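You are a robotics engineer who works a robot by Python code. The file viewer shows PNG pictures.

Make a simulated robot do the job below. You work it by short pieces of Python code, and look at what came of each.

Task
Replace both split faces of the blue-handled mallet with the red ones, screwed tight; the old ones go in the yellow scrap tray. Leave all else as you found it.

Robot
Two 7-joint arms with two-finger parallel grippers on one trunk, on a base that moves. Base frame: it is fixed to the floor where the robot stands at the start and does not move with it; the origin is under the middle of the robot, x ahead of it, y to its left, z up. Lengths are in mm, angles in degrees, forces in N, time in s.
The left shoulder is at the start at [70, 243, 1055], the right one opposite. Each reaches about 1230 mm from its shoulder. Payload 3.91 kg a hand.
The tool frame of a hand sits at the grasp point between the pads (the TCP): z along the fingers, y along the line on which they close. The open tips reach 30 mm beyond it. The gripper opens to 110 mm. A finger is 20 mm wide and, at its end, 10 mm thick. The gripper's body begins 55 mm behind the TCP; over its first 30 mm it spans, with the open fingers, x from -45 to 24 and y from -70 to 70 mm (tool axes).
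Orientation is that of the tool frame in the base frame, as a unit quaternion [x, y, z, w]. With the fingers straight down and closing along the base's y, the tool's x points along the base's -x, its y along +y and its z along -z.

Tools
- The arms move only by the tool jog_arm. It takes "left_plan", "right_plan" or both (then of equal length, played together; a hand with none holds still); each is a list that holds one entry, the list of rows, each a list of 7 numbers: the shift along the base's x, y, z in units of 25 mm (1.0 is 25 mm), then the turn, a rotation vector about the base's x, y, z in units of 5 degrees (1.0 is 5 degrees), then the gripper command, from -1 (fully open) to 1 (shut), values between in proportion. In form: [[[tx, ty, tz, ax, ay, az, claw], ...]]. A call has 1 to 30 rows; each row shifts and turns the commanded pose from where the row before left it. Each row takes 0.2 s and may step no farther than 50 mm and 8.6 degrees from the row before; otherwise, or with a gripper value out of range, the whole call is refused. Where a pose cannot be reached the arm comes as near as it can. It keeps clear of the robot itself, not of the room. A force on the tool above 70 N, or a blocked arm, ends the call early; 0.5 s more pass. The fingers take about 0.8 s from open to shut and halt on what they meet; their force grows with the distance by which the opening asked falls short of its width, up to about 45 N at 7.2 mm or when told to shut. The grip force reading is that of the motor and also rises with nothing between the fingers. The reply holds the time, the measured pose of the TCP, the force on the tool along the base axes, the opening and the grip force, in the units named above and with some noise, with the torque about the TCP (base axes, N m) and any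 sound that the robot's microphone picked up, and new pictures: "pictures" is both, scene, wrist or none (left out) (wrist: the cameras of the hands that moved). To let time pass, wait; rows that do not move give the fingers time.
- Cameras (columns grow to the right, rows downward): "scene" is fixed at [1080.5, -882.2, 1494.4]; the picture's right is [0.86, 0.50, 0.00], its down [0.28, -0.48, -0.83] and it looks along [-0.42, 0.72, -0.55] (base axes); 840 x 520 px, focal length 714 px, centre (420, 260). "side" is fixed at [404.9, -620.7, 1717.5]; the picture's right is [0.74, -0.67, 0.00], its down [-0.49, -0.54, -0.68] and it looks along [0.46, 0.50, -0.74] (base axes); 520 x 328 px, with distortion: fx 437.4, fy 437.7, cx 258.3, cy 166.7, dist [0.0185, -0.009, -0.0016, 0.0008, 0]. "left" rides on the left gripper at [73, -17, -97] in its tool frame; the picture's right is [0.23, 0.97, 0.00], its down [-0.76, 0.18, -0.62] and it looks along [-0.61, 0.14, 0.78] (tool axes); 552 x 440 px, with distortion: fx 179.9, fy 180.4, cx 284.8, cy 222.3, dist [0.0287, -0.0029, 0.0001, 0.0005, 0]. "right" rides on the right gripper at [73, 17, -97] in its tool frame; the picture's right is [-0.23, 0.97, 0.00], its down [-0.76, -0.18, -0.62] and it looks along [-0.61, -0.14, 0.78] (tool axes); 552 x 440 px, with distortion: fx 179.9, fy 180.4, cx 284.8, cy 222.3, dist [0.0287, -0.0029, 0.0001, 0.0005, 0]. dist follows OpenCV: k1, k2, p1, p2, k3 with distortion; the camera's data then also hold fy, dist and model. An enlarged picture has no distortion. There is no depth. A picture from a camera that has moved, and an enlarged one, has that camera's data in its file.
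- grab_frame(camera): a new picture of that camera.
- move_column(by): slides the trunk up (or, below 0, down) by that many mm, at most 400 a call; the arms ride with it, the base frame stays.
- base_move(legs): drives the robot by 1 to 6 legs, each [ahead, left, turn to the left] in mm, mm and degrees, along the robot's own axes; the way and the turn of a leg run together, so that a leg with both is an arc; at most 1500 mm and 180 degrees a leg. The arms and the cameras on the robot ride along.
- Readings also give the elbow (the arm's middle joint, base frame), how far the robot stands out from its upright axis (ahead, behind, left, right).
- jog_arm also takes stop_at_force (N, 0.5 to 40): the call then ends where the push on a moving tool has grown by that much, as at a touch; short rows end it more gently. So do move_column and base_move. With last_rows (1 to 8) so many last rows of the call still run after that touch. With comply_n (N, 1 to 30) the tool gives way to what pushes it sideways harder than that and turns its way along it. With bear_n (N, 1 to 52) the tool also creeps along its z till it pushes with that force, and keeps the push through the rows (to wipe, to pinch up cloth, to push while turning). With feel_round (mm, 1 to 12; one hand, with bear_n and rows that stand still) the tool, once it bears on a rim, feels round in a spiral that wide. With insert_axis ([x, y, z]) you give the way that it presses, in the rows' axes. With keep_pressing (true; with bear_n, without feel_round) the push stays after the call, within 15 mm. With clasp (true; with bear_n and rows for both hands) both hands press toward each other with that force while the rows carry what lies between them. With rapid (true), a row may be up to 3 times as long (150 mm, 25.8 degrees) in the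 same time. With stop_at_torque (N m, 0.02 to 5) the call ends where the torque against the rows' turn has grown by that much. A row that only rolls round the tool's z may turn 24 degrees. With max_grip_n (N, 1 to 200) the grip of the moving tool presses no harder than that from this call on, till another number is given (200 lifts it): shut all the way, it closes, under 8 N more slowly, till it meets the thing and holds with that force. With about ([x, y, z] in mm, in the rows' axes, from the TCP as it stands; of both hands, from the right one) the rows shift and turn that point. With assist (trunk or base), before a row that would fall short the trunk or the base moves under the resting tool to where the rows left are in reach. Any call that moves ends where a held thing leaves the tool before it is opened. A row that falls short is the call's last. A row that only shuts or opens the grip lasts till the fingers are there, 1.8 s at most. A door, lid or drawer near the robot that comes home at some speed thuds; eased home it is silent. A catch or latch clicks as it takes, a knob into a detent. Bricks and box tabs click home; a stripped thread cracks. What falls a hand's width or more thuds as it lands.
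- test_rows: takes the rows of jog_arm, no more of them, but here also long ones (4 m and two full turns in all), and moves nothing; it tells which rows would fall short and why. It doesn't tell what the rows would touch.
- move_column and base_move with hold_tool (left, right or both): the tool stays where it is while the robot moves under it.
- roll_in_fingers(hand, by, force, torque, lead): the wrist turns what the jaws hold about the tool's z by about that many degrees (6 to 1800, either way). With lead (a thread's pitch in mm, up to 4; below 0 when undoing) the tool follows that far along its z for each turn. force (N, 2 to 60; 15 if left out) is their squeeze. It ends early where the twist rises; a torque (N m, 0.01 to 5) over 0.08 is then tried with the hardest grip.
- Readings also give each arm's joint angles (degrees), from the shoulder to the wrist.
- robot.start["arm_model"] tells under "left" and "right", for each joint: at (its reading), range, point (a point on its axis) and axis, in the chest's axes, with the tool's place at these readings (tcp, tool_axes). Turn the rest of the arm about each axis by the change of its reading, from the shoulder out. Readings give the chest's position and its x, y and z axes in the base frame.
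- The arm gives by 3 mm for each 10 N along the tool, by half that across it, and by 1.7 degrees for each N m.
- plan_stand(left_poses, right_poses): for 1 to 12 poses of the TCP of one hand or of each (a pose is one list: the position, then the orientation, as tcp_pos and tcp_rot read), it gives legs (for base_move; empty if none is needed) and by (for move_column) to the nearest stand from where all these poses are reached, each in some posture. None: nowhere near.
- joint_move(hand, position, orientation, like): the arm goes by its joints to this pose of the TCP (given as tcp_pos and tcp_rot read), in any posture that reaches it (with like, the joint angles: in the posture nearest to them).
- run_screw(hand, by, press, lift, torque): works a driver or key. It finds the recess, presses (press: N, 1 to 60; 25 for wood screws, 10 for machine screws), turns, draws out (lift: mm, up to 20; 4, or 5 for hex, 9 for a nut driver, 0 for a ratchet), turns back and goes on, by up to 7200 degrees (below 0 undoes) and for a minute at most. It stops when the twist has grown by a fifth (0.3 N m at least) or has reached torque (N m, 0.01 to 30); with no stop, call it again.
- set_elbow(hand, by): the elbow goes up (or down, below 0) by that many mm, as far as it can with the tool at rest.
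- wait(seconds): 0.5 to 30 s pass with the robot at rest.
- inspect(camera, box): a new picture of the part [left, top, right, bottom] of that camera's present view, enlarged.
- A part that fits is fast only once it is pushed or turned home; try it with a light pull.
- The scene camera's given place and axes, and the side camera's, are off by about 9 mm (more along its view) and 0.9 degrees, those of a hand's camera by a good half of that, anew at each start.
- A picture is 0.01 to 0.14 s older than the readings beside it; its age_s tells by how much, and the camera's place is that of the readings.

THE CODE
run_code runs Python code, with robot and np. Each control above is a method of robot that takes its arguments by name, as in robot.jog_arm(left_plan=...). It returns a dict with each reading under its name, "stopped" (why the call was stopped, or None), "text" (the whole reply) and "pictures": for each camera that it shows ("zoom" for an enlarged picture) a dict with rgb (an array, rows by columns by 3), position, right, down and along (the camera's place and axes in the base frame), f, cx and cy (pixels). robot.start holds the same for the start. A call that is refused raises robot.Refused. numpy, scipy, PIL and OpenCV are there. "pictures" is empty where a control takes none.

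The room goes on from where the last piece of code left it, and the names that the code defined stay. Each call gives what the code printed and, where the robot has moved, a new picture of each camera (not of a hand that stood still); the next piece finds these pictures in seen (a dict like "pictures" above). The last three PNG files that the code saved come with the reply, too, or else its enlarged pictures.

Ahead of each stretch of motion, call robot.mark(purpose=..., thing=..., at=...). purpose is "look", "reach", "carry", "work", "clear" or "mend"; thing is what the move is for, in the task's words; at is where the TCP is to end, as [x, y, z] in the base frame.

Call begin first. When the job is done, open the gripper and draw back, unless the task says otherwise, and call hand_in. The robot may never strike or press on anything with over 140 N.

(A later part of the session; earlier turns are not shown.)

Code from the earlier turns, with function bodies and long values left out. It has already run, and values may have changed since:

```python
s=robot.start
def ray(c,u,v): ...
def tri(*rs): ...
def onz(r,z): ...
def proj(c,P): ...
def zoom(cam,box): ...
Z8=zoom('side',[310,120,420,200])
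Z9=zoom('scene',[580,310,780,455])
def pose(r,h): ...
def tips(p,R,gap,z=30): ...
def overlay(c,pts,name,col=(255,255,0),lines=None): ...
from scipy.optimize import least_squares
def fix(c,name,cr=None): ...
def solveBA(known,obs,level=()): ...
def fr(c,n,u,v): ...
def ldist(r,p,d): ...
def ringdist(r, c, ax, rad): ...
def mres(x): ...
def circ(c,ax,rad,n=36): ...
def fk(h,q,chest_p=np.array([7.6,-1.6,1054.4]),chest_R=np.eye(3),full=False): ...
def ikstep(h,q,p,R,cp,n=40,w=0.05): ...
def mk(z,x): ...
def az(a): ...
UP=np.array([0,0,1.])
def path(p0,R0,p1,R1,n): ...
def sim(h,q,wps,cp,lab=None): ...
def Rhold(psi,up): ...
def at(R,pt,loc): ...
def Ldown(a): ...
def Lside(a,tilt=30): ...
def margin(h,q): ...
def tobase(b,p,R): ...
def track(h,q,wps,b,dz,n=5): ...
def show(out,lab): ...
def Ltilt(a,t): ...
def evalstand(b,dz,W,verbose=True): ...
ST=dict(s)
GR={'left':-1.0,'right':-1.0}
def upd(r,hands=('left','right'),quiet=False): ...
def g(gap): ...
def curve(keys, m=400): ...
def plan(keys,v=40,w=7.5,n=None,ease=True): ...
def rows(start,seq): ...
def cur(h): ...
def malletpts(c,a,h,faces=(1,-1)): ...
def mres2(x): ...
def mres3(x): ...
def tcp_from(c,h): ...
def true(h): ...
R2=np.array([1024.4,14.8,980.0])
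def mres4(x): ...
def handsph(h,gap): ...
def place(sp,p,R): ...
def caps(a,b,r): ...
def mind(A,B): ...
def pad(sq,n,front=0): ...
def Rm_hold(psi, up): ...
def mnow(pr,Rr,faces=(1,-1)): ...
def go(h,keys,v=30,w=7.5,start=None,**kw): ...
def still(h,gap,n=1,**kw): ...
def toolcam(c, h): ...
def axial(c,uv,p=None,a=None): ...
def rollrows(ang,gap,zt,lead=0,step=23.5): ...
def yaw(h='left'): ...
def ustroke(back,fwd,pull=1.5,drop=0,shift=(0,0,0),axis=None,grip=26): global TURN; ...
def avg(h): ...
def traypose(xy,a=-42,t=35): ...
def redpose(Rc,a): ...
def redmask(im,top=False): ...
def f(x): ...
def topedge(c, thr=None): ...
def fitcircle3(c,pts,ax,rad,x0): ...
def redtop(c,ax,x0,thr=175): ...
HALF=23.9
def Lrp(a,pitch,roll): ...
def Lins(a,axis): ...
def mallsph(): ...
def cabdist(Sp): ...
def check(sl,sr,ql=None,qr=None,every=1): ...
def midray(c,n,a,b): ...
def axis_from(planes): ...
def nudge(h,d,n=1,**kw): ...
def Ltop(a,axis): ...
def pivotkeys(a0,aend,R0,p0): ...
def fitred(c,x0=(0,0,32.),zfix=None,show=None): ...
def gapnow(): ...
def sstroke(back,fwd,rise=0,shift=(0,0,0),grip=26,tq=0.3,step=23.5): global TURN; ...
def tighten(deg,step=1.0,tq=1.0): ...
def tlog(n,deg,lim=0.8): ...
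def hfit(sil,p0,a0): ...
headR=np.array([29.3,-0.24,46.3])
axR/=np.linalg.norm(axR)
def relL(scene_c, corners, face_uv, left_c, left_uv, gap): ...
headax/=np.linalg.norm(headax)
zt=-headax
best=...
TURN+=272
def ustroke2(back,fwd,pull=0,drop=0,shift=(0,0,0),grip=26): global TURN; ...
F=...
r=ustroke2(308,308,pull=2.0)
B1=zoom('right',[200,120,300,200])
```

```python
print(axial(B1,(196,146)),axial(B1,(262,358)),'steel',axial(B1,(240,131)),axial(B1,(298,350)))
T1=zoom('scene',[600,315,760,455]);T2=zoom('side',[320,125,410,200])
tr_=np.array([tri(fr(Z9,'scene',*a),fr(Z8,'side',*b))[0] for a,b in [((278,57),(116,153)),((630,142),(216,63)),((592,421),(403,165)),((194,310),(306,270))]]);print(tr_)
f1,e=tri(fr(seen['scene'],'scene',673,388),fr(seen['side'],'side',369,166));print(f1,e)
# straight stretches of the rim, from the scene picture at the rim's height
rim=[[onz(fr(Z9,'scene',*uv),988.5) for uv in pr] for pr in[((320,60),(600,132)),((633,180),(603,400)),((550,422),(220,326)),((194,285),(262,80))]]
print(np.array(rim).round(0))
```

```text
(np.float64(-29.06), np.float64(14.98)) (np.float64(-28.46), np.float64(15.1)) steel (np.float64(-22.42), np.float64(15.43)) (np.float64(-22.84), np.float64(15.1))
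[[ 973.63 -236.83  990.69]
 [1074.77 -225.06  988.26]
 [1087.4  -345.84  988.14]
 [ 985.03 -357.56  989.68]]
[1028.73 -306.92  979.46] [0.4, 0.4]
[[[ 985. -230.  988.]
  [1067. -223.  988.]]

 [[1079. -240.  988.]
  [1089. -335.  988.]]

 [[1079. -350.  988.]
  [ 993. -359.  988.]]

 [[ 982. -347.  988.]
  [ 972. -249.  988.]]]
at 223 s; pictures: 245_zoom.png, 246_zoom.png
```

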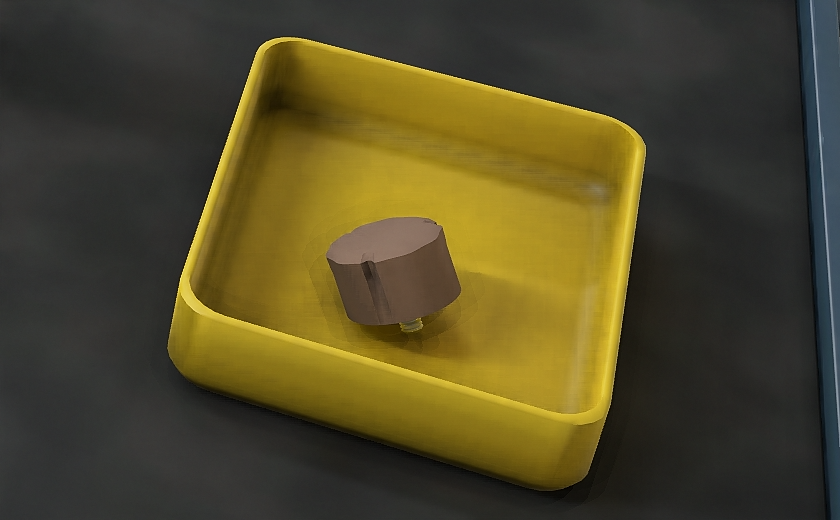

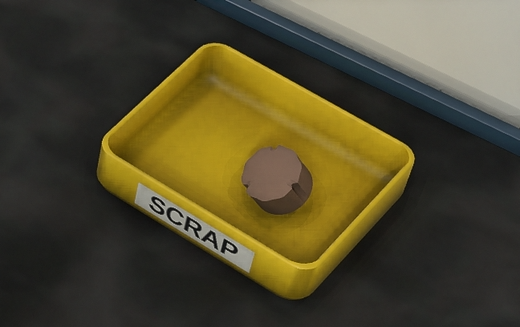

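```python
pl_,Rl_=avg('left');pr_,Rr_=avg('right')
mouthB=pr_+Rr_.apply(headR-axR*HALF);mouthL=pl_+Rl_.apply([0,0,32.3+6.0]);print(mouthB,mouthL)
Rt=mk(az(-45)*np.sin(np.radians(21))-UP*np.cos(np.radians(21)),az(-80))
low=min([Rt.apply(v)[2] for v in [[0,0,42.5]]+[[x,y,30] for x in(-10,10) for y in(-30,30)]+list(circ(np.array([0,0,32.3]),np.array([0,0,1.]),15.4))])
pt=np.array([1029,-263,0])-Rt.apply([0,0,27]);pt[2]=965-low;print(pt,low)
st=(pl_,Rl_,26)
first=[(pl_+headax*5,Rl_,26),(pl_+headax*15,Rl_,26)]
kl=[first[-1],(pl_+[22,-2,28],Ldown(72),26),(np.array([905,-222,1195.]),Ltilt(0,8),26),(pt-Rt.apply([0,0,45])+[0,0,25],Rt,26),(pt+[0,0,7],Rt,26)]
sl=first+plan(kl,v=35,w=8);print(len(sl))
FACES=[1]
ql,qr=check(sl,[(pr_,Rr_,0)]*len(sl),every=3)
tr=robot.test_rows(left_plan=[rows(st,sl)])['text'];print(tr)
```

```text
[ 789.59 -198.97 1170.19] [ 790.39 -196.25 1169.34]
[1022.16 -256.16 1004.68] -39.67716812613107
27
0 h-h 27 Lh-mal 16 Larm-R 168 | table L 222 R 114 mal 139 Larm 384 Rarm 123 | mal-Rarm 83 err 0 0 [127, 0, -121, 78, -45, 75, 144] [32, 54, -25, 123, 92, -27, -109] [ 523.  212. 1511.]
3 h-h 57 Lh-mal 34 Larm-R 195 | table L 245 R 114 mal 139 Larm 407 Rarm 123 | mal-Rarm 83 err 0 0 [125, 0, -118, 73, -47, 79, 131] [32, 54, -25, 123, 92, -27, -109] [ 532.  211. 1497.]
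6 h-h 77 Lh-mal 41 Larm-R 198 | table L 239 R 114 mal 139 Larm 401 Rarm 122 | mal-Rarm 83 err 0 0 [121, -1, -116, 68, -53, 81, 108] [32, 54, -25, 123, 92, -27, -109] [ 550.  199. 1468.]
9 h-h 100 Lh-mal 59 Larm-R 191 | table L 225 R 114 mal 139 Larm 386 Rarm 122 | mal-Rarm 83 err 0 0 [118, -2, -113, 64, -59, 82, 85] [32, 54, -25, 123, 92, -27, -109] [ 564.  189. 1439.]
12 h-h 130 Lh-mal 87 Larm-R 175 | table L 207 R 114 mal 139 Larm 368 Rarm 122 | mal-Rarm 83 err 0 0 [114, -3, -111, 61, -64, 81, 62] [32, 54, -25, 123, 92, -27, -109] [ 577.  180. 1410.]
15 h-h 134 Lh-mal 98 Larm-R 157 | table L 187 R 114 mal 139 Larm 345 Rarm 122 | mal-Rarm 83 err 0 0 [111, -3, -109, 58, -70, 78, 39] [32, 54, -25, 123, 92, -27, -109] [ 587.  177. 1383.]
18 h-h 143 Lh-mal 105 Larm-R 137 | table L 160 R 114 mal 139 Larm 316 Rarm 122 | mal-Rarm 83 err 0 0 [107, -3, -107, 55, -74, 73, 15] [32, 54, -25, 123, 91, -27, -109] [ 598.  177. 1351.]
21 h-h 142 Lh-mal 101 Larm-R 113 | table L 120 R 114 mal 139 Larm 274 Rarm 122 | mal-Rarm 83 err 0 0 [103, -3, -104, 52, -76, 69, -11] [32, 54, -25, 123, 91, -27, -109] [ 609.  173. 1309.]
24 h-h 163 Lh-mal 119 Larm-R 81 | table L 55 R 114 mal 139 Larm 207 Rarm 122 | mal-Rarm 83 err 0 0 [97, -5, -103, 45, -77, 65, -32] [32, 54, -25, 123, 91, -27, -109] [ 615.  153. 1254.]
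26 h-h 162 Lh-mal 120 Larm-R 63 | table L 18 R 114 mal 139 Larm 170 Rarm 122 | mal-Rarm 83 err 0 0 [94, -7, -103, 42, -78, 63, -34] [32, 54, -25, 123, 91, -27, -109] [ 614.  138. 1229.]
every row is in reach
at 223 s; pictures: scene, side
```

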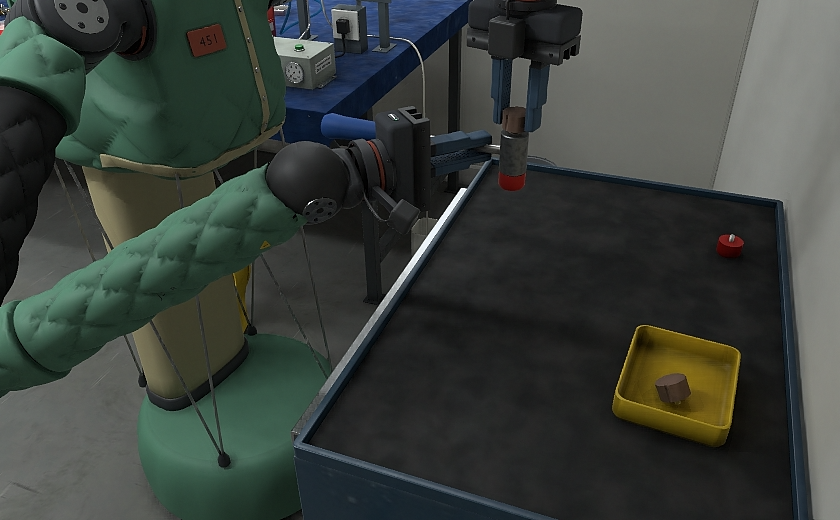

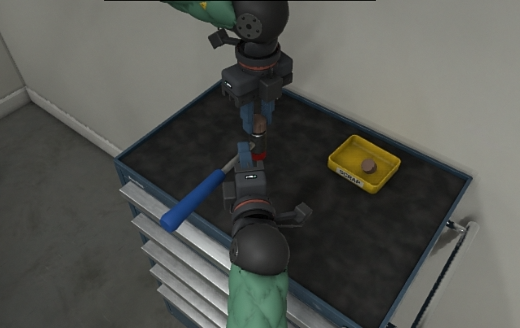

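```python
robot.mark(purpose='carry',thing='second split face to the yellow scrap tray',at=pt.tolist())
r=upd(robot.jog_arm(left_plan=[rows(st,sl)]),['left'])
if not r['stopped']:
    r=nudge('left',(0,0,pt[2]-ST['left_tcp_pos'][2]-1),2,stop_at_force=2.5)
B2=zoom('left',[205,130,385,275]);B3=zoom('scene',[600,290,770,455])
```

```text
t 228.6 stopped: None
  left [1024.4 -254.1 1009.4] z [0.249, -0.253, -0.935] x [0.101, -0.953, 0.285] F [-0.5, 0.6, -0.5] M [-0.04, -0.01, 0.01] gap 29.7 gf 22.1
      q [95.5, -7.1, -105.9, 42.1, -74.9, 61.7, -34.5] elbow [600.7, 140.7, 1252.4]
  extra {"left joints allow a turn about the tool's z of": [130.0, -210.0]}
t 229.5 stopped: None
  left [1022.  -256.7 1005.7] z [0.249, -0.253, -0.935] x [0.101, -0.953, 0.285] F [0.4, 0.5, 0.4] M [0.02, 0.02, 0.03] gap 29.7 gf 21.6
      q [95.2, -7.1, -106.1, 42.2, -75.1, 61.4, -34.3] elbow [601.3, 140.4, 1246.3]
  extra {"left joints allow a turn about the tool's z of": [130.0, -210.0]}
at 230 s; pictures: scene, left, side, 253_zoom.png, 254_zoom.png
```

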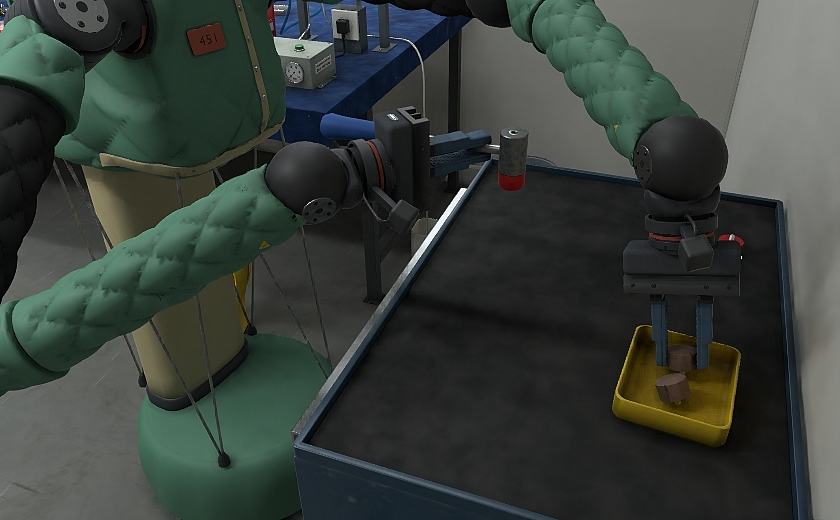

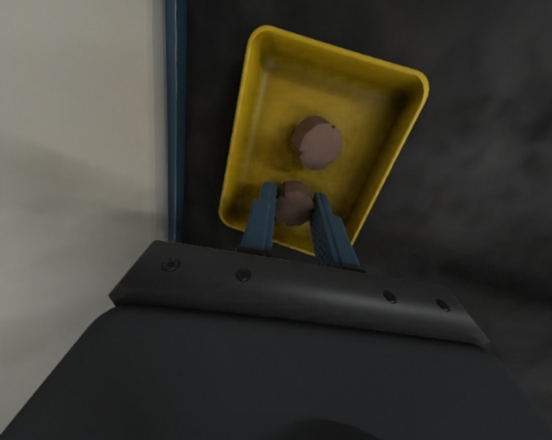

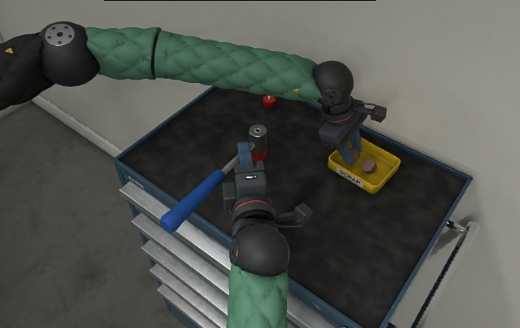

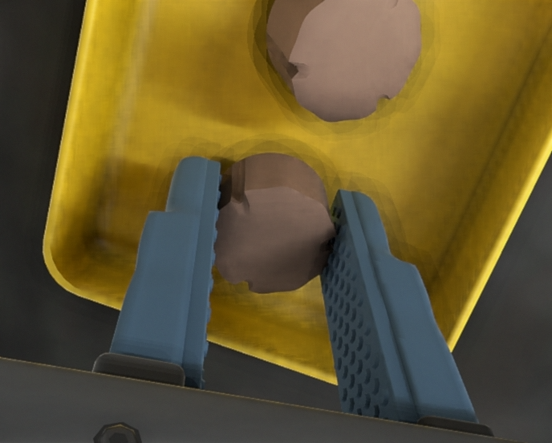

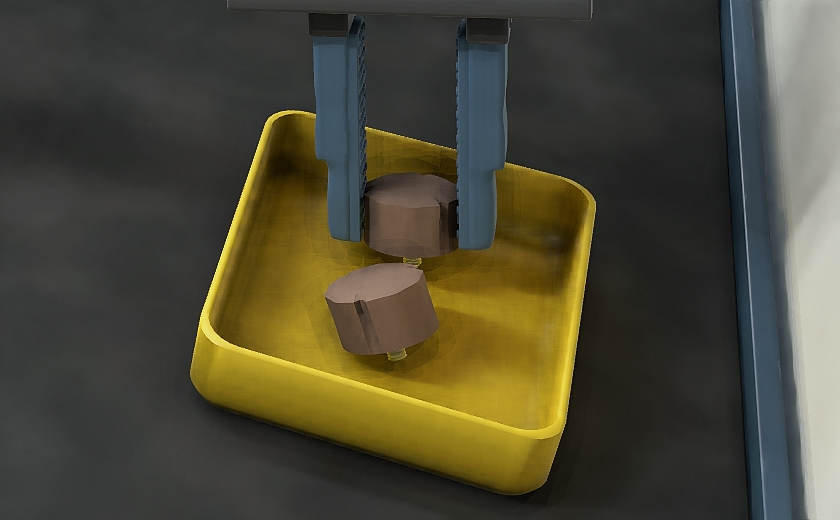

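```python
pl_,Rl_=avg('left')
A_RED=-66
pred,Rred=redpose(R2+[-0.4,-0.3,0],A_RED)
appr=pred+[0,0,22]-az(A_RED)*14
kl=[(pl_,Rl_,43),(pl_-Rl_.apply([0,0,25])+[0,0,25],Rl_,46),(np.array([1005,-110,1075.]),Ltilt(-66,42),52),(appr+[0,0,28]-az(A_RED)*6,Rred,52),(appr,Rred,50)]
sl=plan(kl,v=38);print(len(sl))
ql,qr=check(sl,[(pr_,Rr_,0)]*len(sl),every=3)
tr=robot.test_rows(left_plan=[rows(kl[0],sl)])['text'];print(tr)
if tr.startswith('every'):
    robot.mark(purpose='clear',thing='second split face in the scrap tray',at=pl_.tolist())
    upd(robot.jog_arm(left_plan=[[[0,0,0,0,0,0,g(43)]]]),quiet=True)
    robot.mark(purpose='reach',thing='second red face',at=pred.tolist())
    r=upd(robot.jog_arm(left_plan=[rows(kl[0],sl)]),['left']);GR['left']=g(50)
    B2=zoom('left',[235,140,355,240]);B3=zoom('scene',[685,190,785,270]);B4=zoom('side',[225,60,305,120])
```

```text
13
0 h-h 163 Lh-mal 121 Larm-R 69 | table L 29 R 114 mal 139 Larm 183 Rarm 123 | mal-Rarm 83 err 0 0 [96, -7, -106, 43, -75, 63, -34] [32, 54, -25, 123, 91, -27, -109] [ 614.  139. 1248.]
3 h-h 157 Lh-mal 114 Larm-R 137 | table L 77 R 114 mal 139 Larm 214 Rarm 123 | mal-Rarm 83 err 0 0 [97, 6, -101, 58, -73, 55, -25] [32, 54, -25, 123, 91, -27, -109] [ 621.  256. 1264.]
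6 h-h 200 Lh-mal 161 Larm-R 222 | table L 88 R 114 mal 139 Larm 190 Rarm 123 | mal-Rarm 83 err 0 0 [93, 21, -95, 71, -70, 45, -23] [32, 54, -25, 123, 91, -27, -109] [ 602.  392. 1228.]
9 h-h 281 Lh-mal 248 Larm-R 324 | table L 74 R 114 mal 139 Larm 147 Rarm 123 | mal-Rarm 83 err 0 0 [86, 31, -88, 77, -65, 39, -34] [32, 54, -25, 123, 91, -27, -109] [ 563.  487. 1172.]
12 h-h 322 Lh-mal 287 Larm-R 362 | table L 25 R 114 mal 139 Larm 77 Rarm 123 | mal-Rarm 83 err 0 0 [78, 34, -82, 76, -60, 35, -46] [32, 54, -25, 123, 91, -27, -109] [ 544.  507. 1107.]
every row is in reach
t 233.7 stopped: None
  left [1012.5   46.1 1008.5] z [0.362, -0.812, -0.459] x [0.189, -0.418, 0.889] F [-0.1, -0.5, -0.3] M [0.01, -0.01, 0.02] gap 49.7 gf 0.0
      q [78.8, 33.1, -82.7, 75.3, -59.2, 34.5, -46.6] elbow [532.7, 505.9, 1124.5]
  extra {"left joints allow a turn about the tool's z of": [130.0, -280.0]}
at 234 s; pictures: scene, left, side, 260_zoom.png, 261_zoom.png, 262_zoom.png
```

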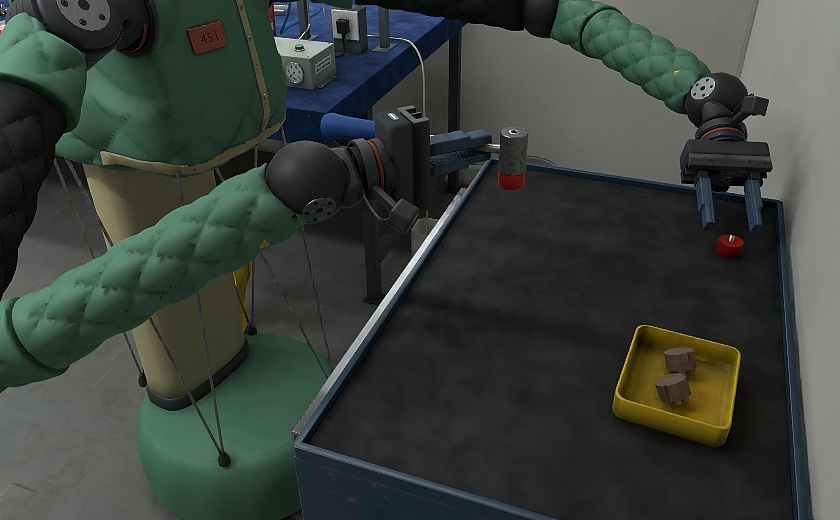

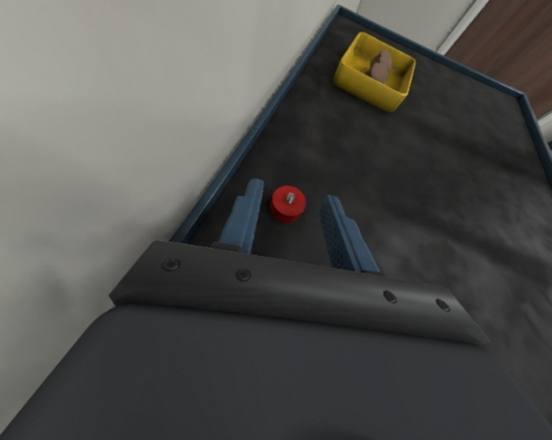

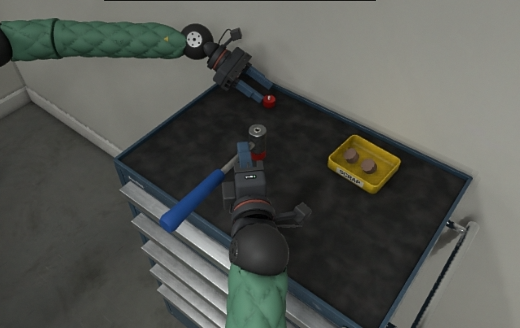

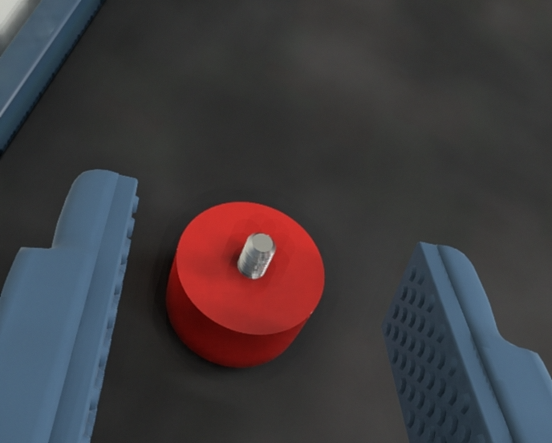

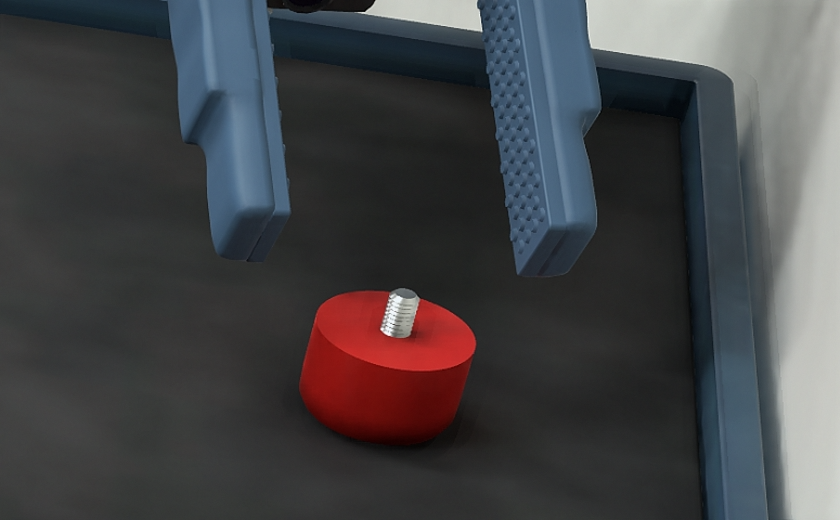

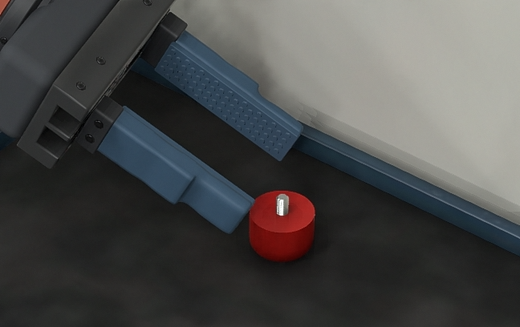

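```python
pl_,Rl_=avg('left');upL=Rl_.inv().apply(UP)
res=[redtop(B2,upL,[-8,0,45.],thr) for thr in(140,150,160,170)];print(res)
xt=min(res,key=lambda a:a[1])[0]
want=np.array([5.6,0.2,22.0])
d=Rl_.apply(xt-want);print(d,pred-pl_)
if np.linalg.norm(d-(pred-pl_))<4.5:
    d=0.7*d+0.3*(pred-pl_)
    st=(pl_,Rl_,50);k=[st,(pl_+d+[0,0,8]-az(A_RED)*2,Rl_,43),(pl_+d,Rl_,41)]
    r=upd(robot.jog_arm(left_plan=[rows(st,plan(k,v=12))],stop_at_force=4),['left']);GR['left']=g(41)
    B2=zoom('left',[235,140,355,240]);upL=avg('left')[1].inv().apply(UP)
    print([redtop(B2,upL,[6,0,23.],thr) for thr in(140,150,160,170)])
```

```text
[(array([-11.13,   0.23,  45.04]), np.float64(0.061316396293678466)), (array([-11.22,   0.26,  45.22]), np.float64(0.062323019066544916)), (array([-11.63,   0.37,  45.93]), np.float64(0.0775893087231907)), (array([-12.17,   0.46,  46.97]), np.float64(4.310688997518465))]
[  5.11 -11.75 -25.43] [  3.7  -11.52 -25.07]
t 235.3 stopped: None
  left [1013.3   36.1  982.8] z [0.36, -0.815, -0.455] x [0.188, -0.414, 0.891] F [-1.1, 0.3, -0.9] M [0.03, 0.02, 0.02] gap 41.7 gf 0.1
      q [76.9, 31.8, -82.3, 73.9, -59.3, 33.7, -48.2] elbow [538.2, 495.4, 1106.7]
  extra {"left joints allow a turn about the tool's z of": [130.0, -290.0]}
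[(array([ 7.29, -2.56, 21.71]), np.float64(0.04960459171495479)), (array([ 7.11, -2.49, 22.06]), np.float64(0.045216487509126324)), (array([ 7.01, -2.45, 22.26]), np.float64(0.03509998140397386)), (array([ 6.92, -2.43, 22.44]), np.float64(0.04317450788418231))]
at 235 s; pictures: scene, left, side, 266_zoom.png
```

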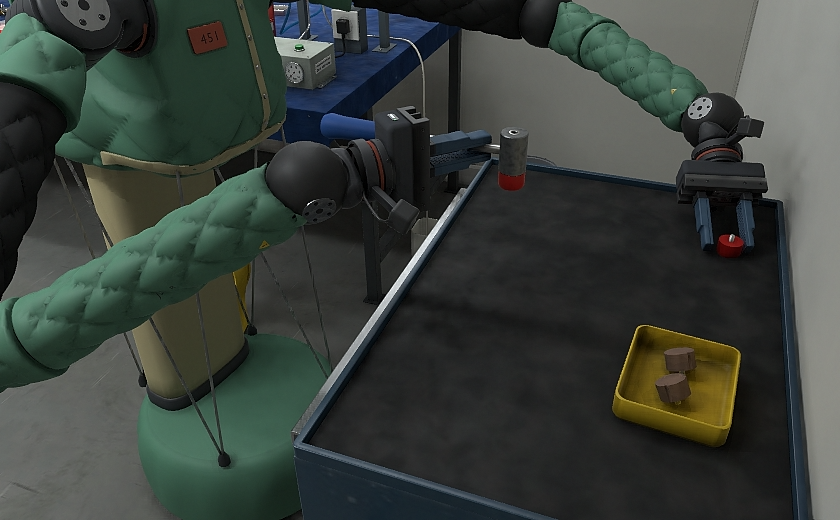

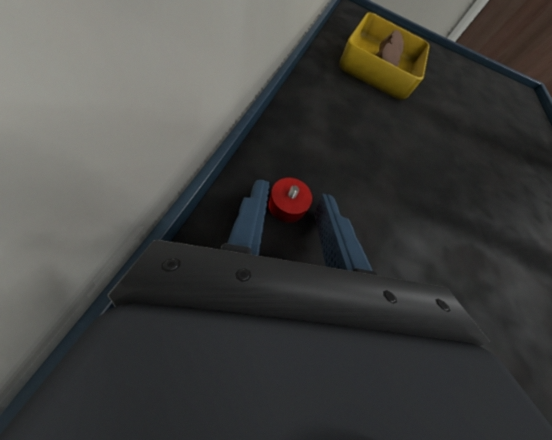

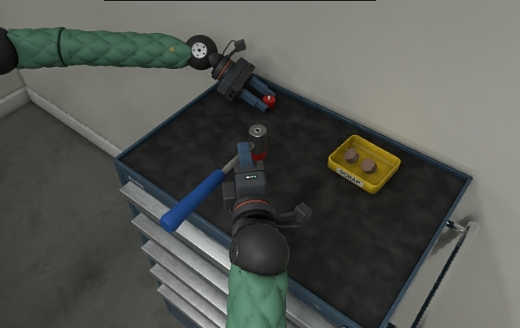

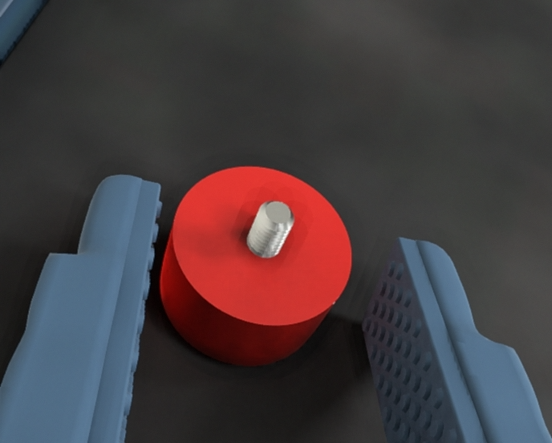

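```python
pl_,Rl_=avg('left');d=Rl_.apply([1.0,-2.6,0.5])/25
r=upd(robot.jog_arm(left_plan=[[[*map(float,d),0,0,0,g(37)],[0,0,0,0,0,0,g(24)]]]),['left']);GR['left']=g(24)
B2=zoom('left',[235,140,355,240]);pl_,Rl_=avg('left');upL=Rl_.inv().apply(UP)
res=[redtop(B2,upL,[6,0,23.],thr) for thr in(130,140,150,160)];print(res)
topL=np.mean([a for a,e in res if e<0.15],axis=0);tipL=topL+upL*9.1
overlay(toolcam(B2,'left'),np.vstack([circ(topL,upL,15.4),tipL]),'o1.png')
pr_,Rr_=avg('right');mouth=pr_+Rr_.apply(headR-axR*23.4);print(mouth)
A_INS=-88
Rins=Lins(A_INS,headax);pins=at(Rins,mouth+headax*7,tipL)
kl=[(pl_,Rl_,24),(pl_+[0,0,32],Rl_,24),(np.array([955,-15,1110.]),Lrp(-72,-12,-62),24),(np.array([855,-105,1190.]),Lrp(-82,12,-135),24),(pins+[0,4,16],Rins,24),(pins,Rins,24)]
sl=plan(kl,v=35,w=8.2);print(len(sl),pins)
ql,qr=check(sl,[(pr_,Rr_,0)]*len(sl),every=3)
print(robot.test_rows(left_plan=[rows(kl[0],sl)])['text'])
```

```text
t 236.2 stopped: None
  left [1016.    35.5  982.7] z [0.358, -0.813, -0.458] x [0.191, -0.416, 0.889] F [0.2, -0.5, 0.3] M [0.02, 0.01, -0.01] gap 29.2 gf 35.7
      q [77.0, 31.5, -82.2, 73.3, -59.1, 34.2, -48.4] elbow [541.7, 496.5, 1106.4]
  extra {"left joints allow a turn about the tool's z of": [130.0, -290.0]}
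[(array([ 6.97,  0.27, 21.98]), np.float64(0.055712724259564084)), (array([ 6.89,  0.3 , 22.11]), np.float64(0.06534247511619995)), (array([ 6.72,  0.36, 22.42]), np.float64(0.07911267550639067)), (array([ 6.55,  0.42, 22.72]), np.float64(0.07443449918879175))]
[ 789.37 -198.51 1170.66]
26 [ 788.12 -175.63 1182.61]
0 h-h 318 Lh-mal 281 Larm-R 354 | table L 22 R 115 mal 140 Larm 72 Rarm 124 | mal-Rarm 83 err 0 0 [78, 32, -83, 74, -60, 35, -46] [31, 55, -24, 123, 92, -27, -109] [ 553.  497. 1110.]
3 h-h 300 Lh-mal 267 Larm-R 354 | table L 76 R 115 mal 140 Larm 117 Rarm 124 | mal-Rarm 83 err 0 0 [80, 33, -82, 76, -52, 36, -30] [31, 54, -24, 123, 92, -27, -109] [ 554.  502. 1129.]
6 h-h 266 Lh-mal 226 Larm-R 330 | table L 90 R 115 mal 140 Larm 127 Rarm 124 | mal-Rarm 83 err 0 0 [81, 34, -82, 81, -44, 31, -10] [31, 54, -24, 123, 92, -27, -109] [ 549.  512. 1135.]
9 h-h 228 Lh-mal 190 Larm-R 305 | table L 102 R 115 mal 140 Larm 135 Rarm 124 | mal-Rarm 83 err 0 0 [81, 34, -83, 85, -35, 27, 6] [31, 54, -24, 123, 92, -27, -109] [ 547.  516. 1138.]
12 h-h 191 Lh-mal 154 Larm-R 282 | table L 124 R 115 mal 140 Larm 143 Rarm 124 | mal-Rarm 83 err 0 0 [80, 34, -80, 87, -24, 29, 19] [31, 54, -24, 123, 92, -27, -109] [ 550.  509. 1131.]
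15 h-h 140 Lh-mal 104 Larm-R 249 | table L 138 R 115 mal 140 Larm 137 Rarm 124 | mal-Rarm 83 err 0 0 [78, 32, -77, 90, -13, 26, 31] [31, 54, -24, 123, 92, -27, -109] [ 551.  501. 1111.]
18 h-h 97 Lh-mal 61 Larm-R 209 | table L 117 R 115 mal 140 Larm 116 Rarm 124 | mal-Rarm 83 err 0 0 [74, 31, -73, 94, -2, 22, 41] [31, 54, -24, 123, 92, -27, -109] [ 551.  486. 1076.]
21 h-h 53 Lh-mal 27 Larm-R 168 | table L 104 R 115 mal 140 Larm 90 Rarm 124 | mal-Rarm 83 err 0 0 [70, 28, -71, 97, 9, 23, 51] [31, 54, -24, 123, 92, -27, -109] [ 553.  464. 1045.]
24 h-h 35 Lh-mal 23 Larm-R 128 | table L 95 R 115 mal 140 Larm 56 Rarm 124 | mal-Rarm 83 err 0 0 [66, 24, -69, 97, 18, 25, 59] [31, 54, -24, 123, 92, -27, -109] [ 554.  430. 1008.]
25 h-h 24 Lh-mal 12 Larm-R 126 | table L 83 R 115 mal 140 Larm 46 Rarm 124 | mal-Rarm 83 err 0 0 [65, 24, -69, 96, 17, 25, 59] [31, 54, -24, 123, 92, -27, -109] [ 552.  428. 1001.]
every row is in reach
at 236 s; pictures: scene, left, side, o1.png
```

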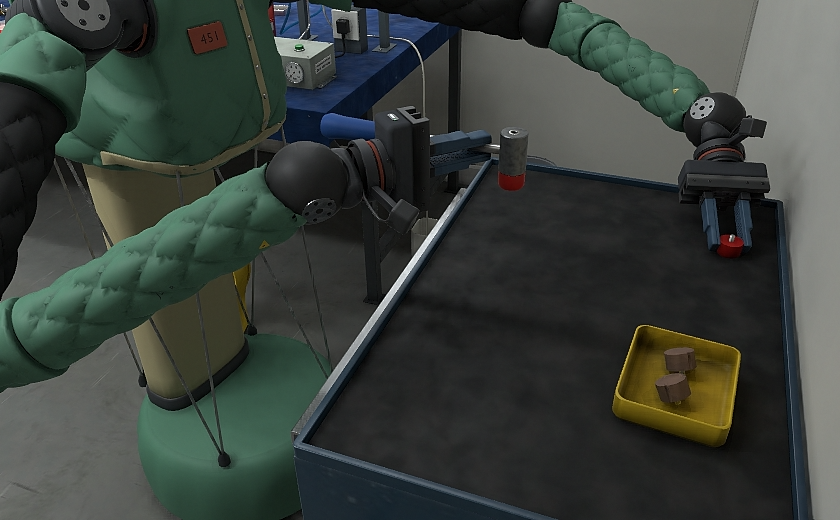

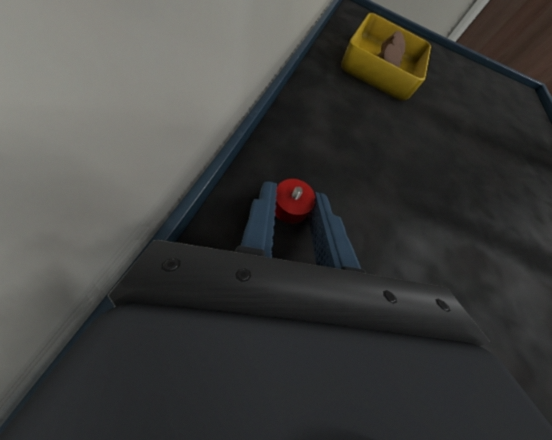

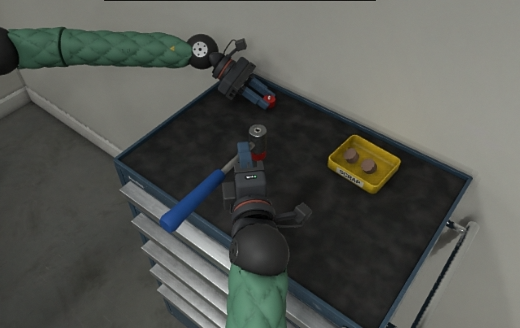

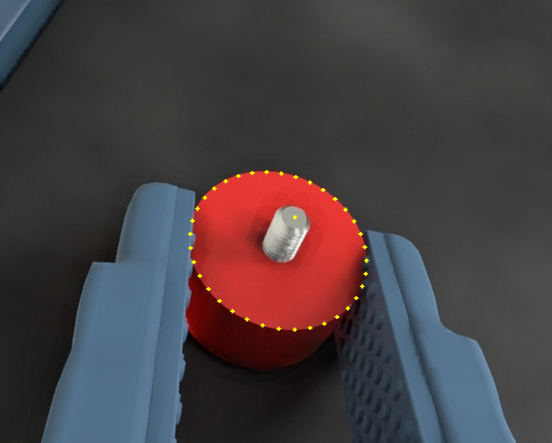

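```python
robot.mark(purpose='carry',thing='second red face, stud down to the hole of the mallet',at=pins.tolist())
r=upd(robot.jog_arm(left_plan=[rows(kl[0],sl)]))
B1=zoom('right',[205,125,285,190]);B2=zoom('left',[235,120,355,240]);B3=zoom('scene',[475,90,555,160])
```

```text
t 241.8 stopped: None
  left [ 787.7 -175.2 1178.7] z [0.028, -0.891, 0.452] x [0.018, -0.452, -0.892] F [0.4, 0.3, 0.1] M [0.0, -0.01, 0.01] gap 29.2 gf 35.4
      q [66.3, 24.3, -69.9, 96.2, 19.1, 26.2, 56.9] elbow [537.8, 435.9, 1012.8]
  right [ 740.2 -220.5 1146.4] z [0.571, 0.821, 0.002] x [0.821, -0.571, -0.008] F [-0.6, 0.4, -4.5] M [0.02, -0.31, -0.01] gap 10.2 gf 44.6
      q [32.1, 54.1, -24.5, 122.3, 92.1, -27.2, -110.4] elbow [273.4, -670.3, 947.7]
  extra {"left joints allow a turn about the tool's z of": [290.0, -150.0]}
at 242 s; pictures: scene, left, side, 277_zoom.png, 278_zoom.png, 279_zoom.png
```

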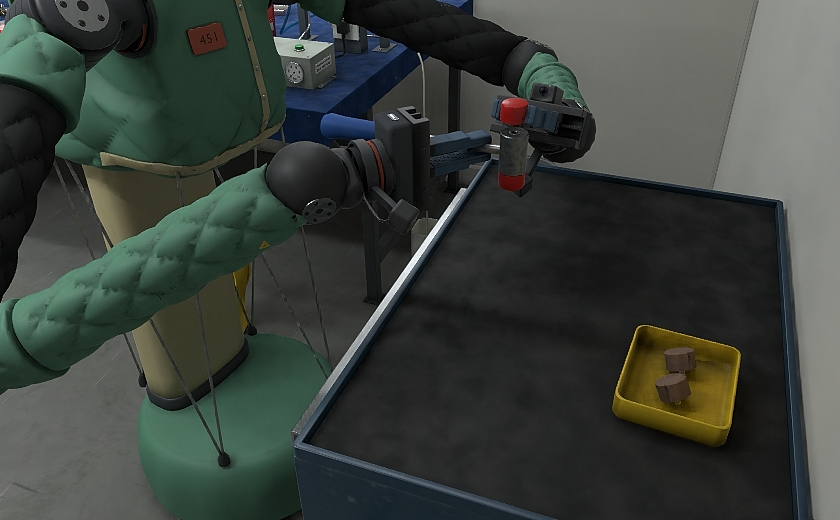

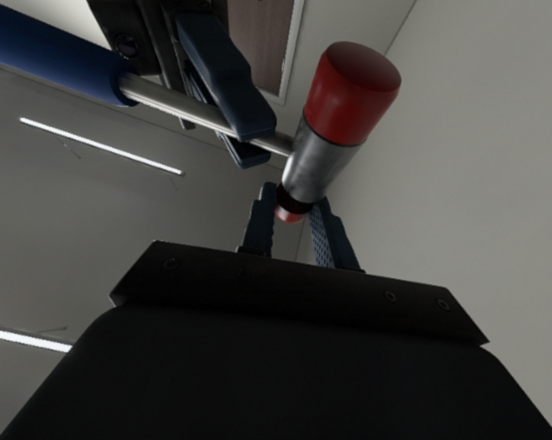

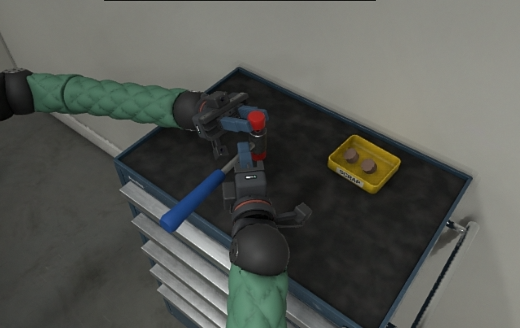

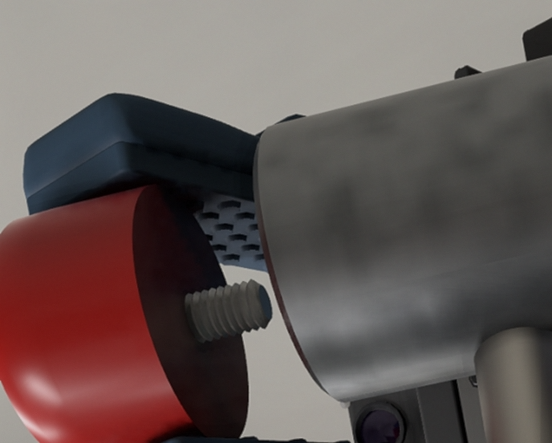

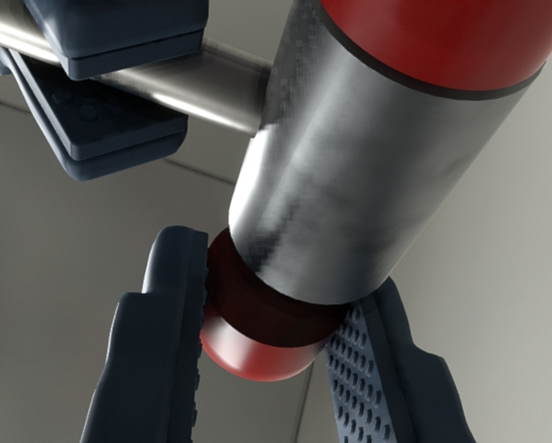

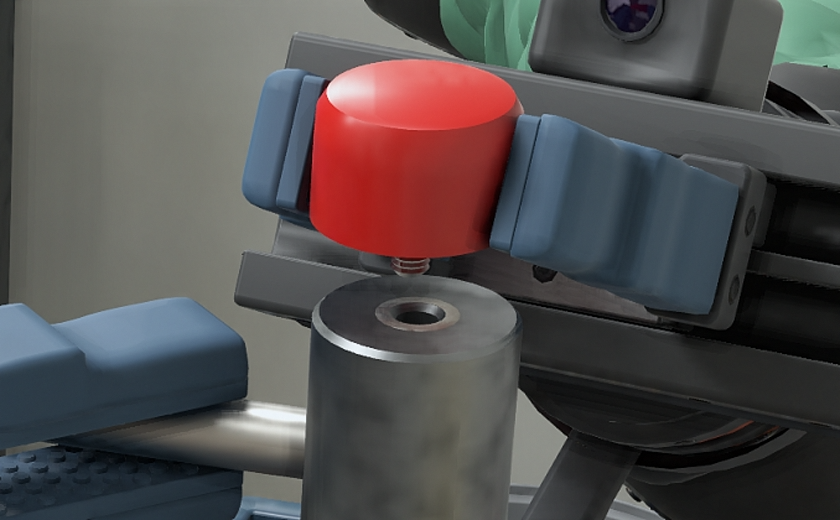

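```python
hr=midray(B1,'right',(260,134),(336,402))
hole,e1=tri(fr(B3,'scene',417.5,314),hr)
tip,e2=tri(fr(B3,'scene',409.5,270),fr(B1,'right',262,304))
off=tip-hole;print(hole,e1,tip,e2,'tip-hole',off)
pl_,Rl_=avg('left');pr_,Rr_=avg('right')
print('by hands',pl_+Rl_.apply(tipL)-(pr_+Rr_.apply(headR-axR*23.4)))
tc=toolcam(B2,'left');sil=[ray(tc,291,10),ray(tc,232,205),ray(tc,527,90),ray(tc,391,274)]
e1_=np.array([0,1.,0]);e2_=np.cross(upL,e1_)
ff=least_squares(lambda x:[ldist(r_,tipL+e1_*x[0]+e2_*x[1],(upL+e1_*x[2]+e2_*x[3])/np.linalg.norm(upL+e1_*x[2]+e2_*x[3]))-15.4 for r_ in sil],[0,0,0,0]);print(ff.x,'head from tip',Rl_.apply(e1_*ff.x[0]+e2_*ff.x[1]))
if np.hypot(*off[:2])<4 and 3.5<off[2]<9:
    nudge('left',(-off[0],-off[1],-(off[2]-2.6)),2)
    B1=zoom('right',[205,125,285,190]);B2=zoom('left',[235,120,355,240]);B3=zoom('scene',[475,90,555,160])
```

```text
[ 789.01 -198.26 1170.21] [1.4, 1.4] [ 786.74 -196.68 1176.03] [1.1, 1.1] tip-hole [-2.27  1.58  5.82]
by hands [-1.57  1.09  4.06]
[ 1.86 -0.78 -0.01  0.01] head from tip [1.83 0.84 0.01]
t 242.4 stopped: None
  left [ 790.  -176.8 1177.8] z [0.03, -0.892, 0.451] x [0.018, -0.45, -0.893] F [-1.1, 0.4, 0.0] M [-0.03, 0.0, 0.02] gap 29.2 gf 35.2
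      q [66.3, 24.0, -70.1, 95.6, 18.9, 26.5, 56.9] elbow [539.9, 432.2, 1018.4]
  extra {"left joints allow a turn about the tool's z of": [290.0, -150.0]}
at 242 s; pictures: scene, side, 284_zoom.png, 285_zoom.png, 286_zoom.png
```

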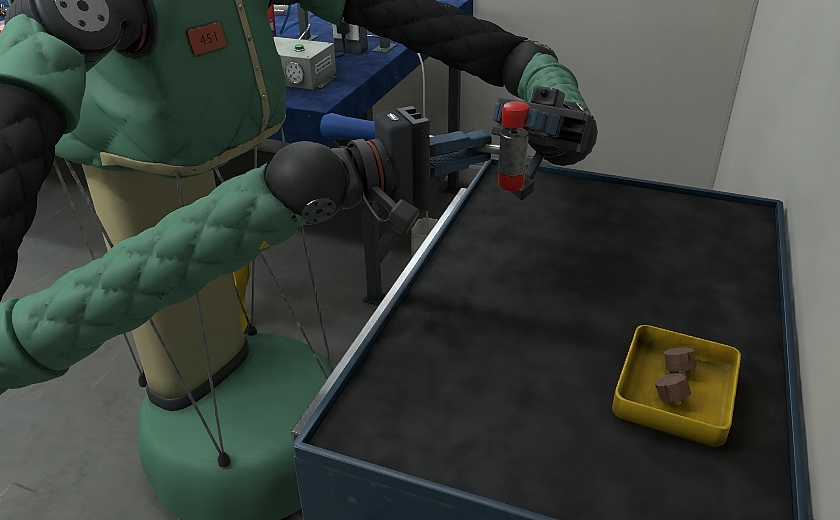

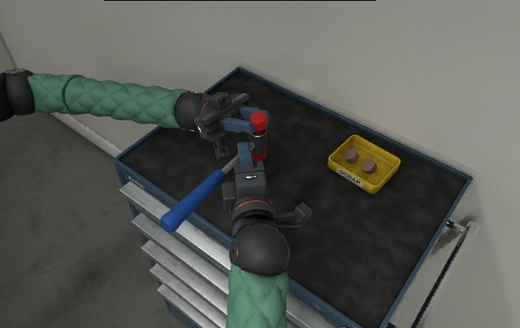

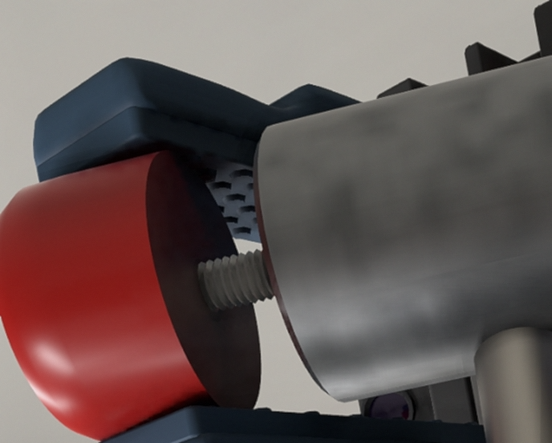

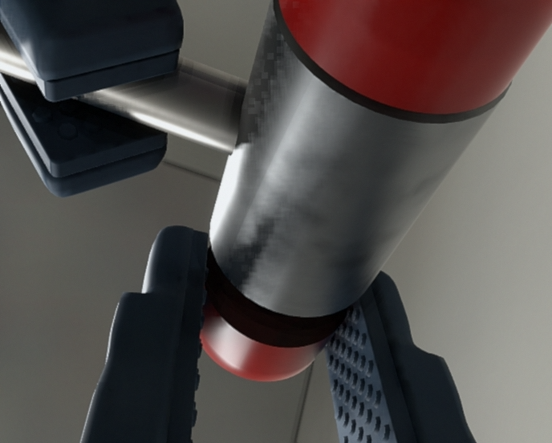

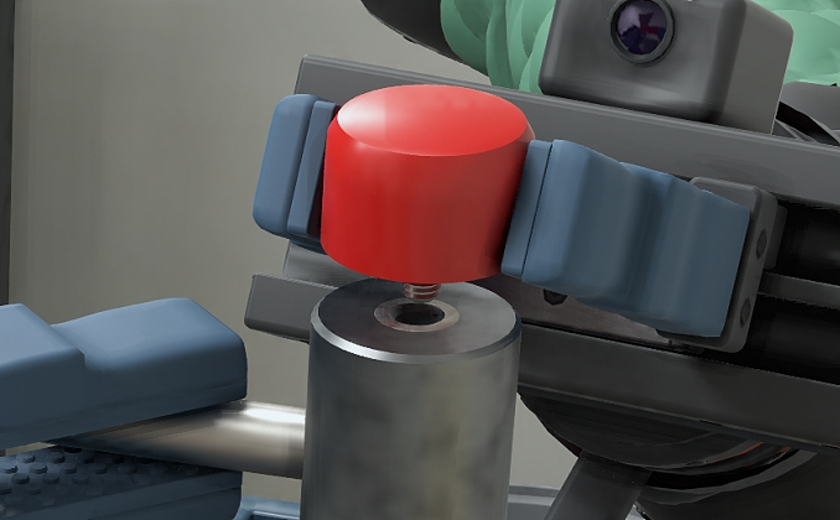

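```python
B4=zoom('side',[235,102,285,165])
hole,e1=tri(fr(B3,'scene',417,314),midray(B1,'right',(260,134),(336,402)))
tip,e2=tri(fr(B3,'scene',420.5,296),fr(B1,'right',275.5,273))
off=tip-hole;print(off,e1,e2)
tc=toolcam(B2,'left');sil=[ray(tc,271,10),ray(tc,212,225),ray(tc,506,93),ray(tc,378,279)]
ff=least_squares(lambda x:[ldist(r_,tipL+e1_*x[0]+e2_*x[1],(upL+e1_*x[2]+e2_*x[3])/np.linalg.norm(upL+e1_*x[2]+e2_*x[3]))-15.4 for r_ in sil],[0,0,0,0]);print(ff.x,'head from tip',Rl_.apply(e1_*ff.x[0]+e2_*ff.x[1]))
if np.hypot(*off[:2])<1.3:
    r=nudge('left',-headax*(off[2]+6)-np.r_[off[:2],0]*0.6,6,stop_at_force=3);print(r['right_contact_force'])
    B1=zoom('right',[205,125,285,190]);B3=zoom('scene',[475,90,555,160])
```

```text
[ 0.48 -0.01  2.91] [1.3, 1.3] [1.2, 1.2]
[-0.84 -3.39 -0.    0.05] head from tip [-0.95  3.36  0.02]
t 244.2 stopped: stopped in row 6 (left hand): the force on the tool changed by as much as was asked; the commanded pose now lies on the row's line, as far along as the tool got
  left [ 790.2 -177.8 1173. ] z [0.028, -0.893, 0.449] x [0.018, -0.449, -0.894] F [-1.7, 1.2, -0.8] M [0.04, 0.06, -0.04] gap 29.2 gf 34.7
      q [66.1, 23.9, -70.2, 95.5, 18.8, 26.8, 56.8] elbow [540.2, 430.6, 1014.3]
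  extra {"left joints allow a turn about the tool's z of": [290.0, -150.0], 'stopped in row 6 (left hand)': "the force on the tool changed by as much as was asked; the commanded pose now lies on the row's line, as far along as the tool got"}
[2.5, -1.5, -3.9]
at 244 s; pictures: scene, left, side, 288_zoom.png, 290_zoom.png, 291_zoom.png
```

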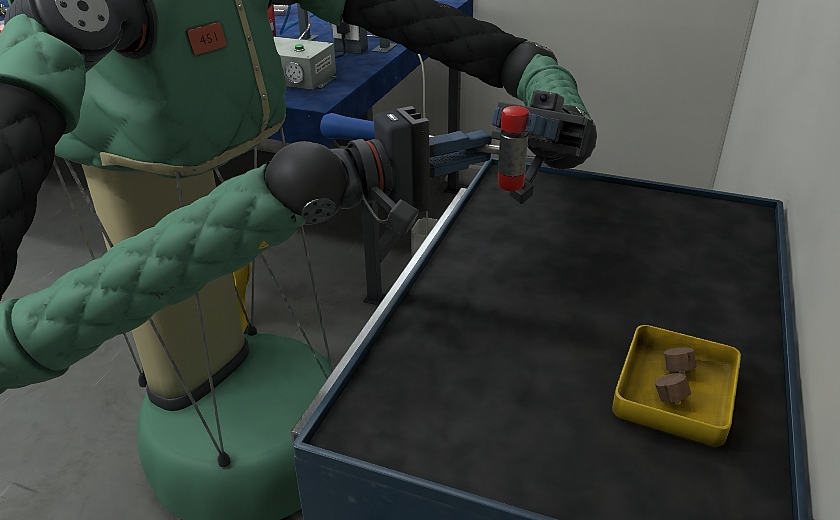

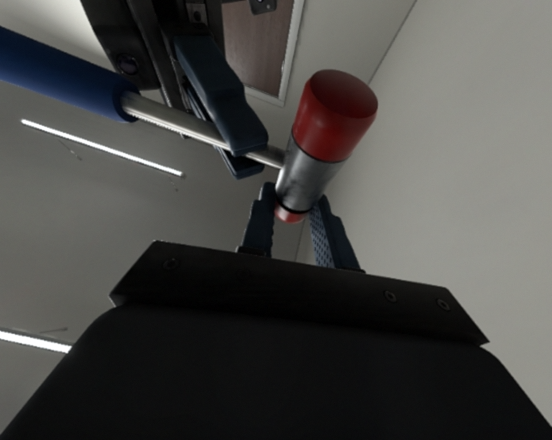

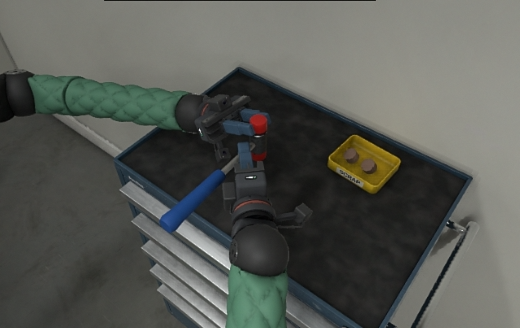

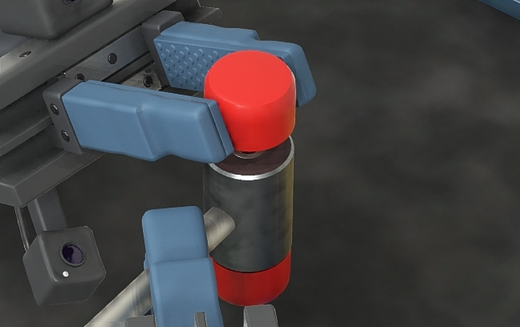

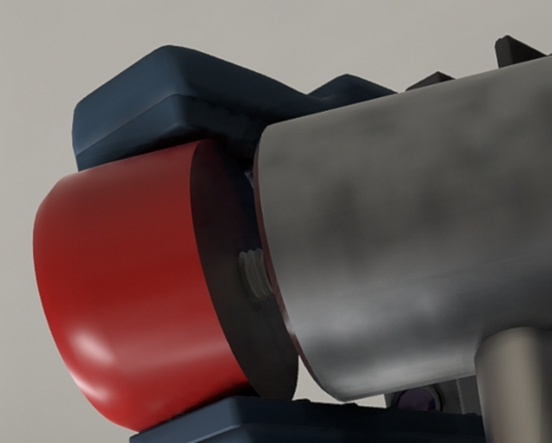

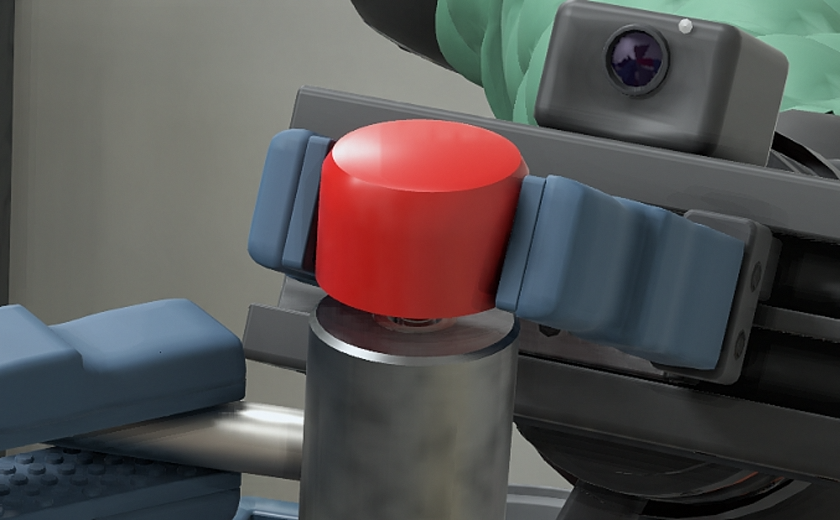

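```python
r=nudge('left',(-0.6,0.4,-1.6),2,stop_at_force=3.5);print(r['right_contact_force'])
B1=zoom('right',[205,125,285,190]);B3=zoom('scene',[475,90,555,160])
```

```text
t 245.0 stopped: None
  left [ 789.7 -176.6 1171.6] z [0.027, -0.892, 0.451] x [0.02, -0.45, -0.893] F [-0.4, -0.3, 0.4] M [0.0, 0.0, 0.03] gap 29.2 gf 35.4
      q [65.9, 24.0, -70.2, 95.6, 18.7, 26.8, 56.6] elbow [538.1, 432.3, 1012.6]
  extra {"left joints allow a turn about the tool's z of": [290.0, -150.0]}
[0.6, 0.1, -4.0]
at 245 s; pictures: scene, side, 294_zoom.png, 295_zoom.png
```

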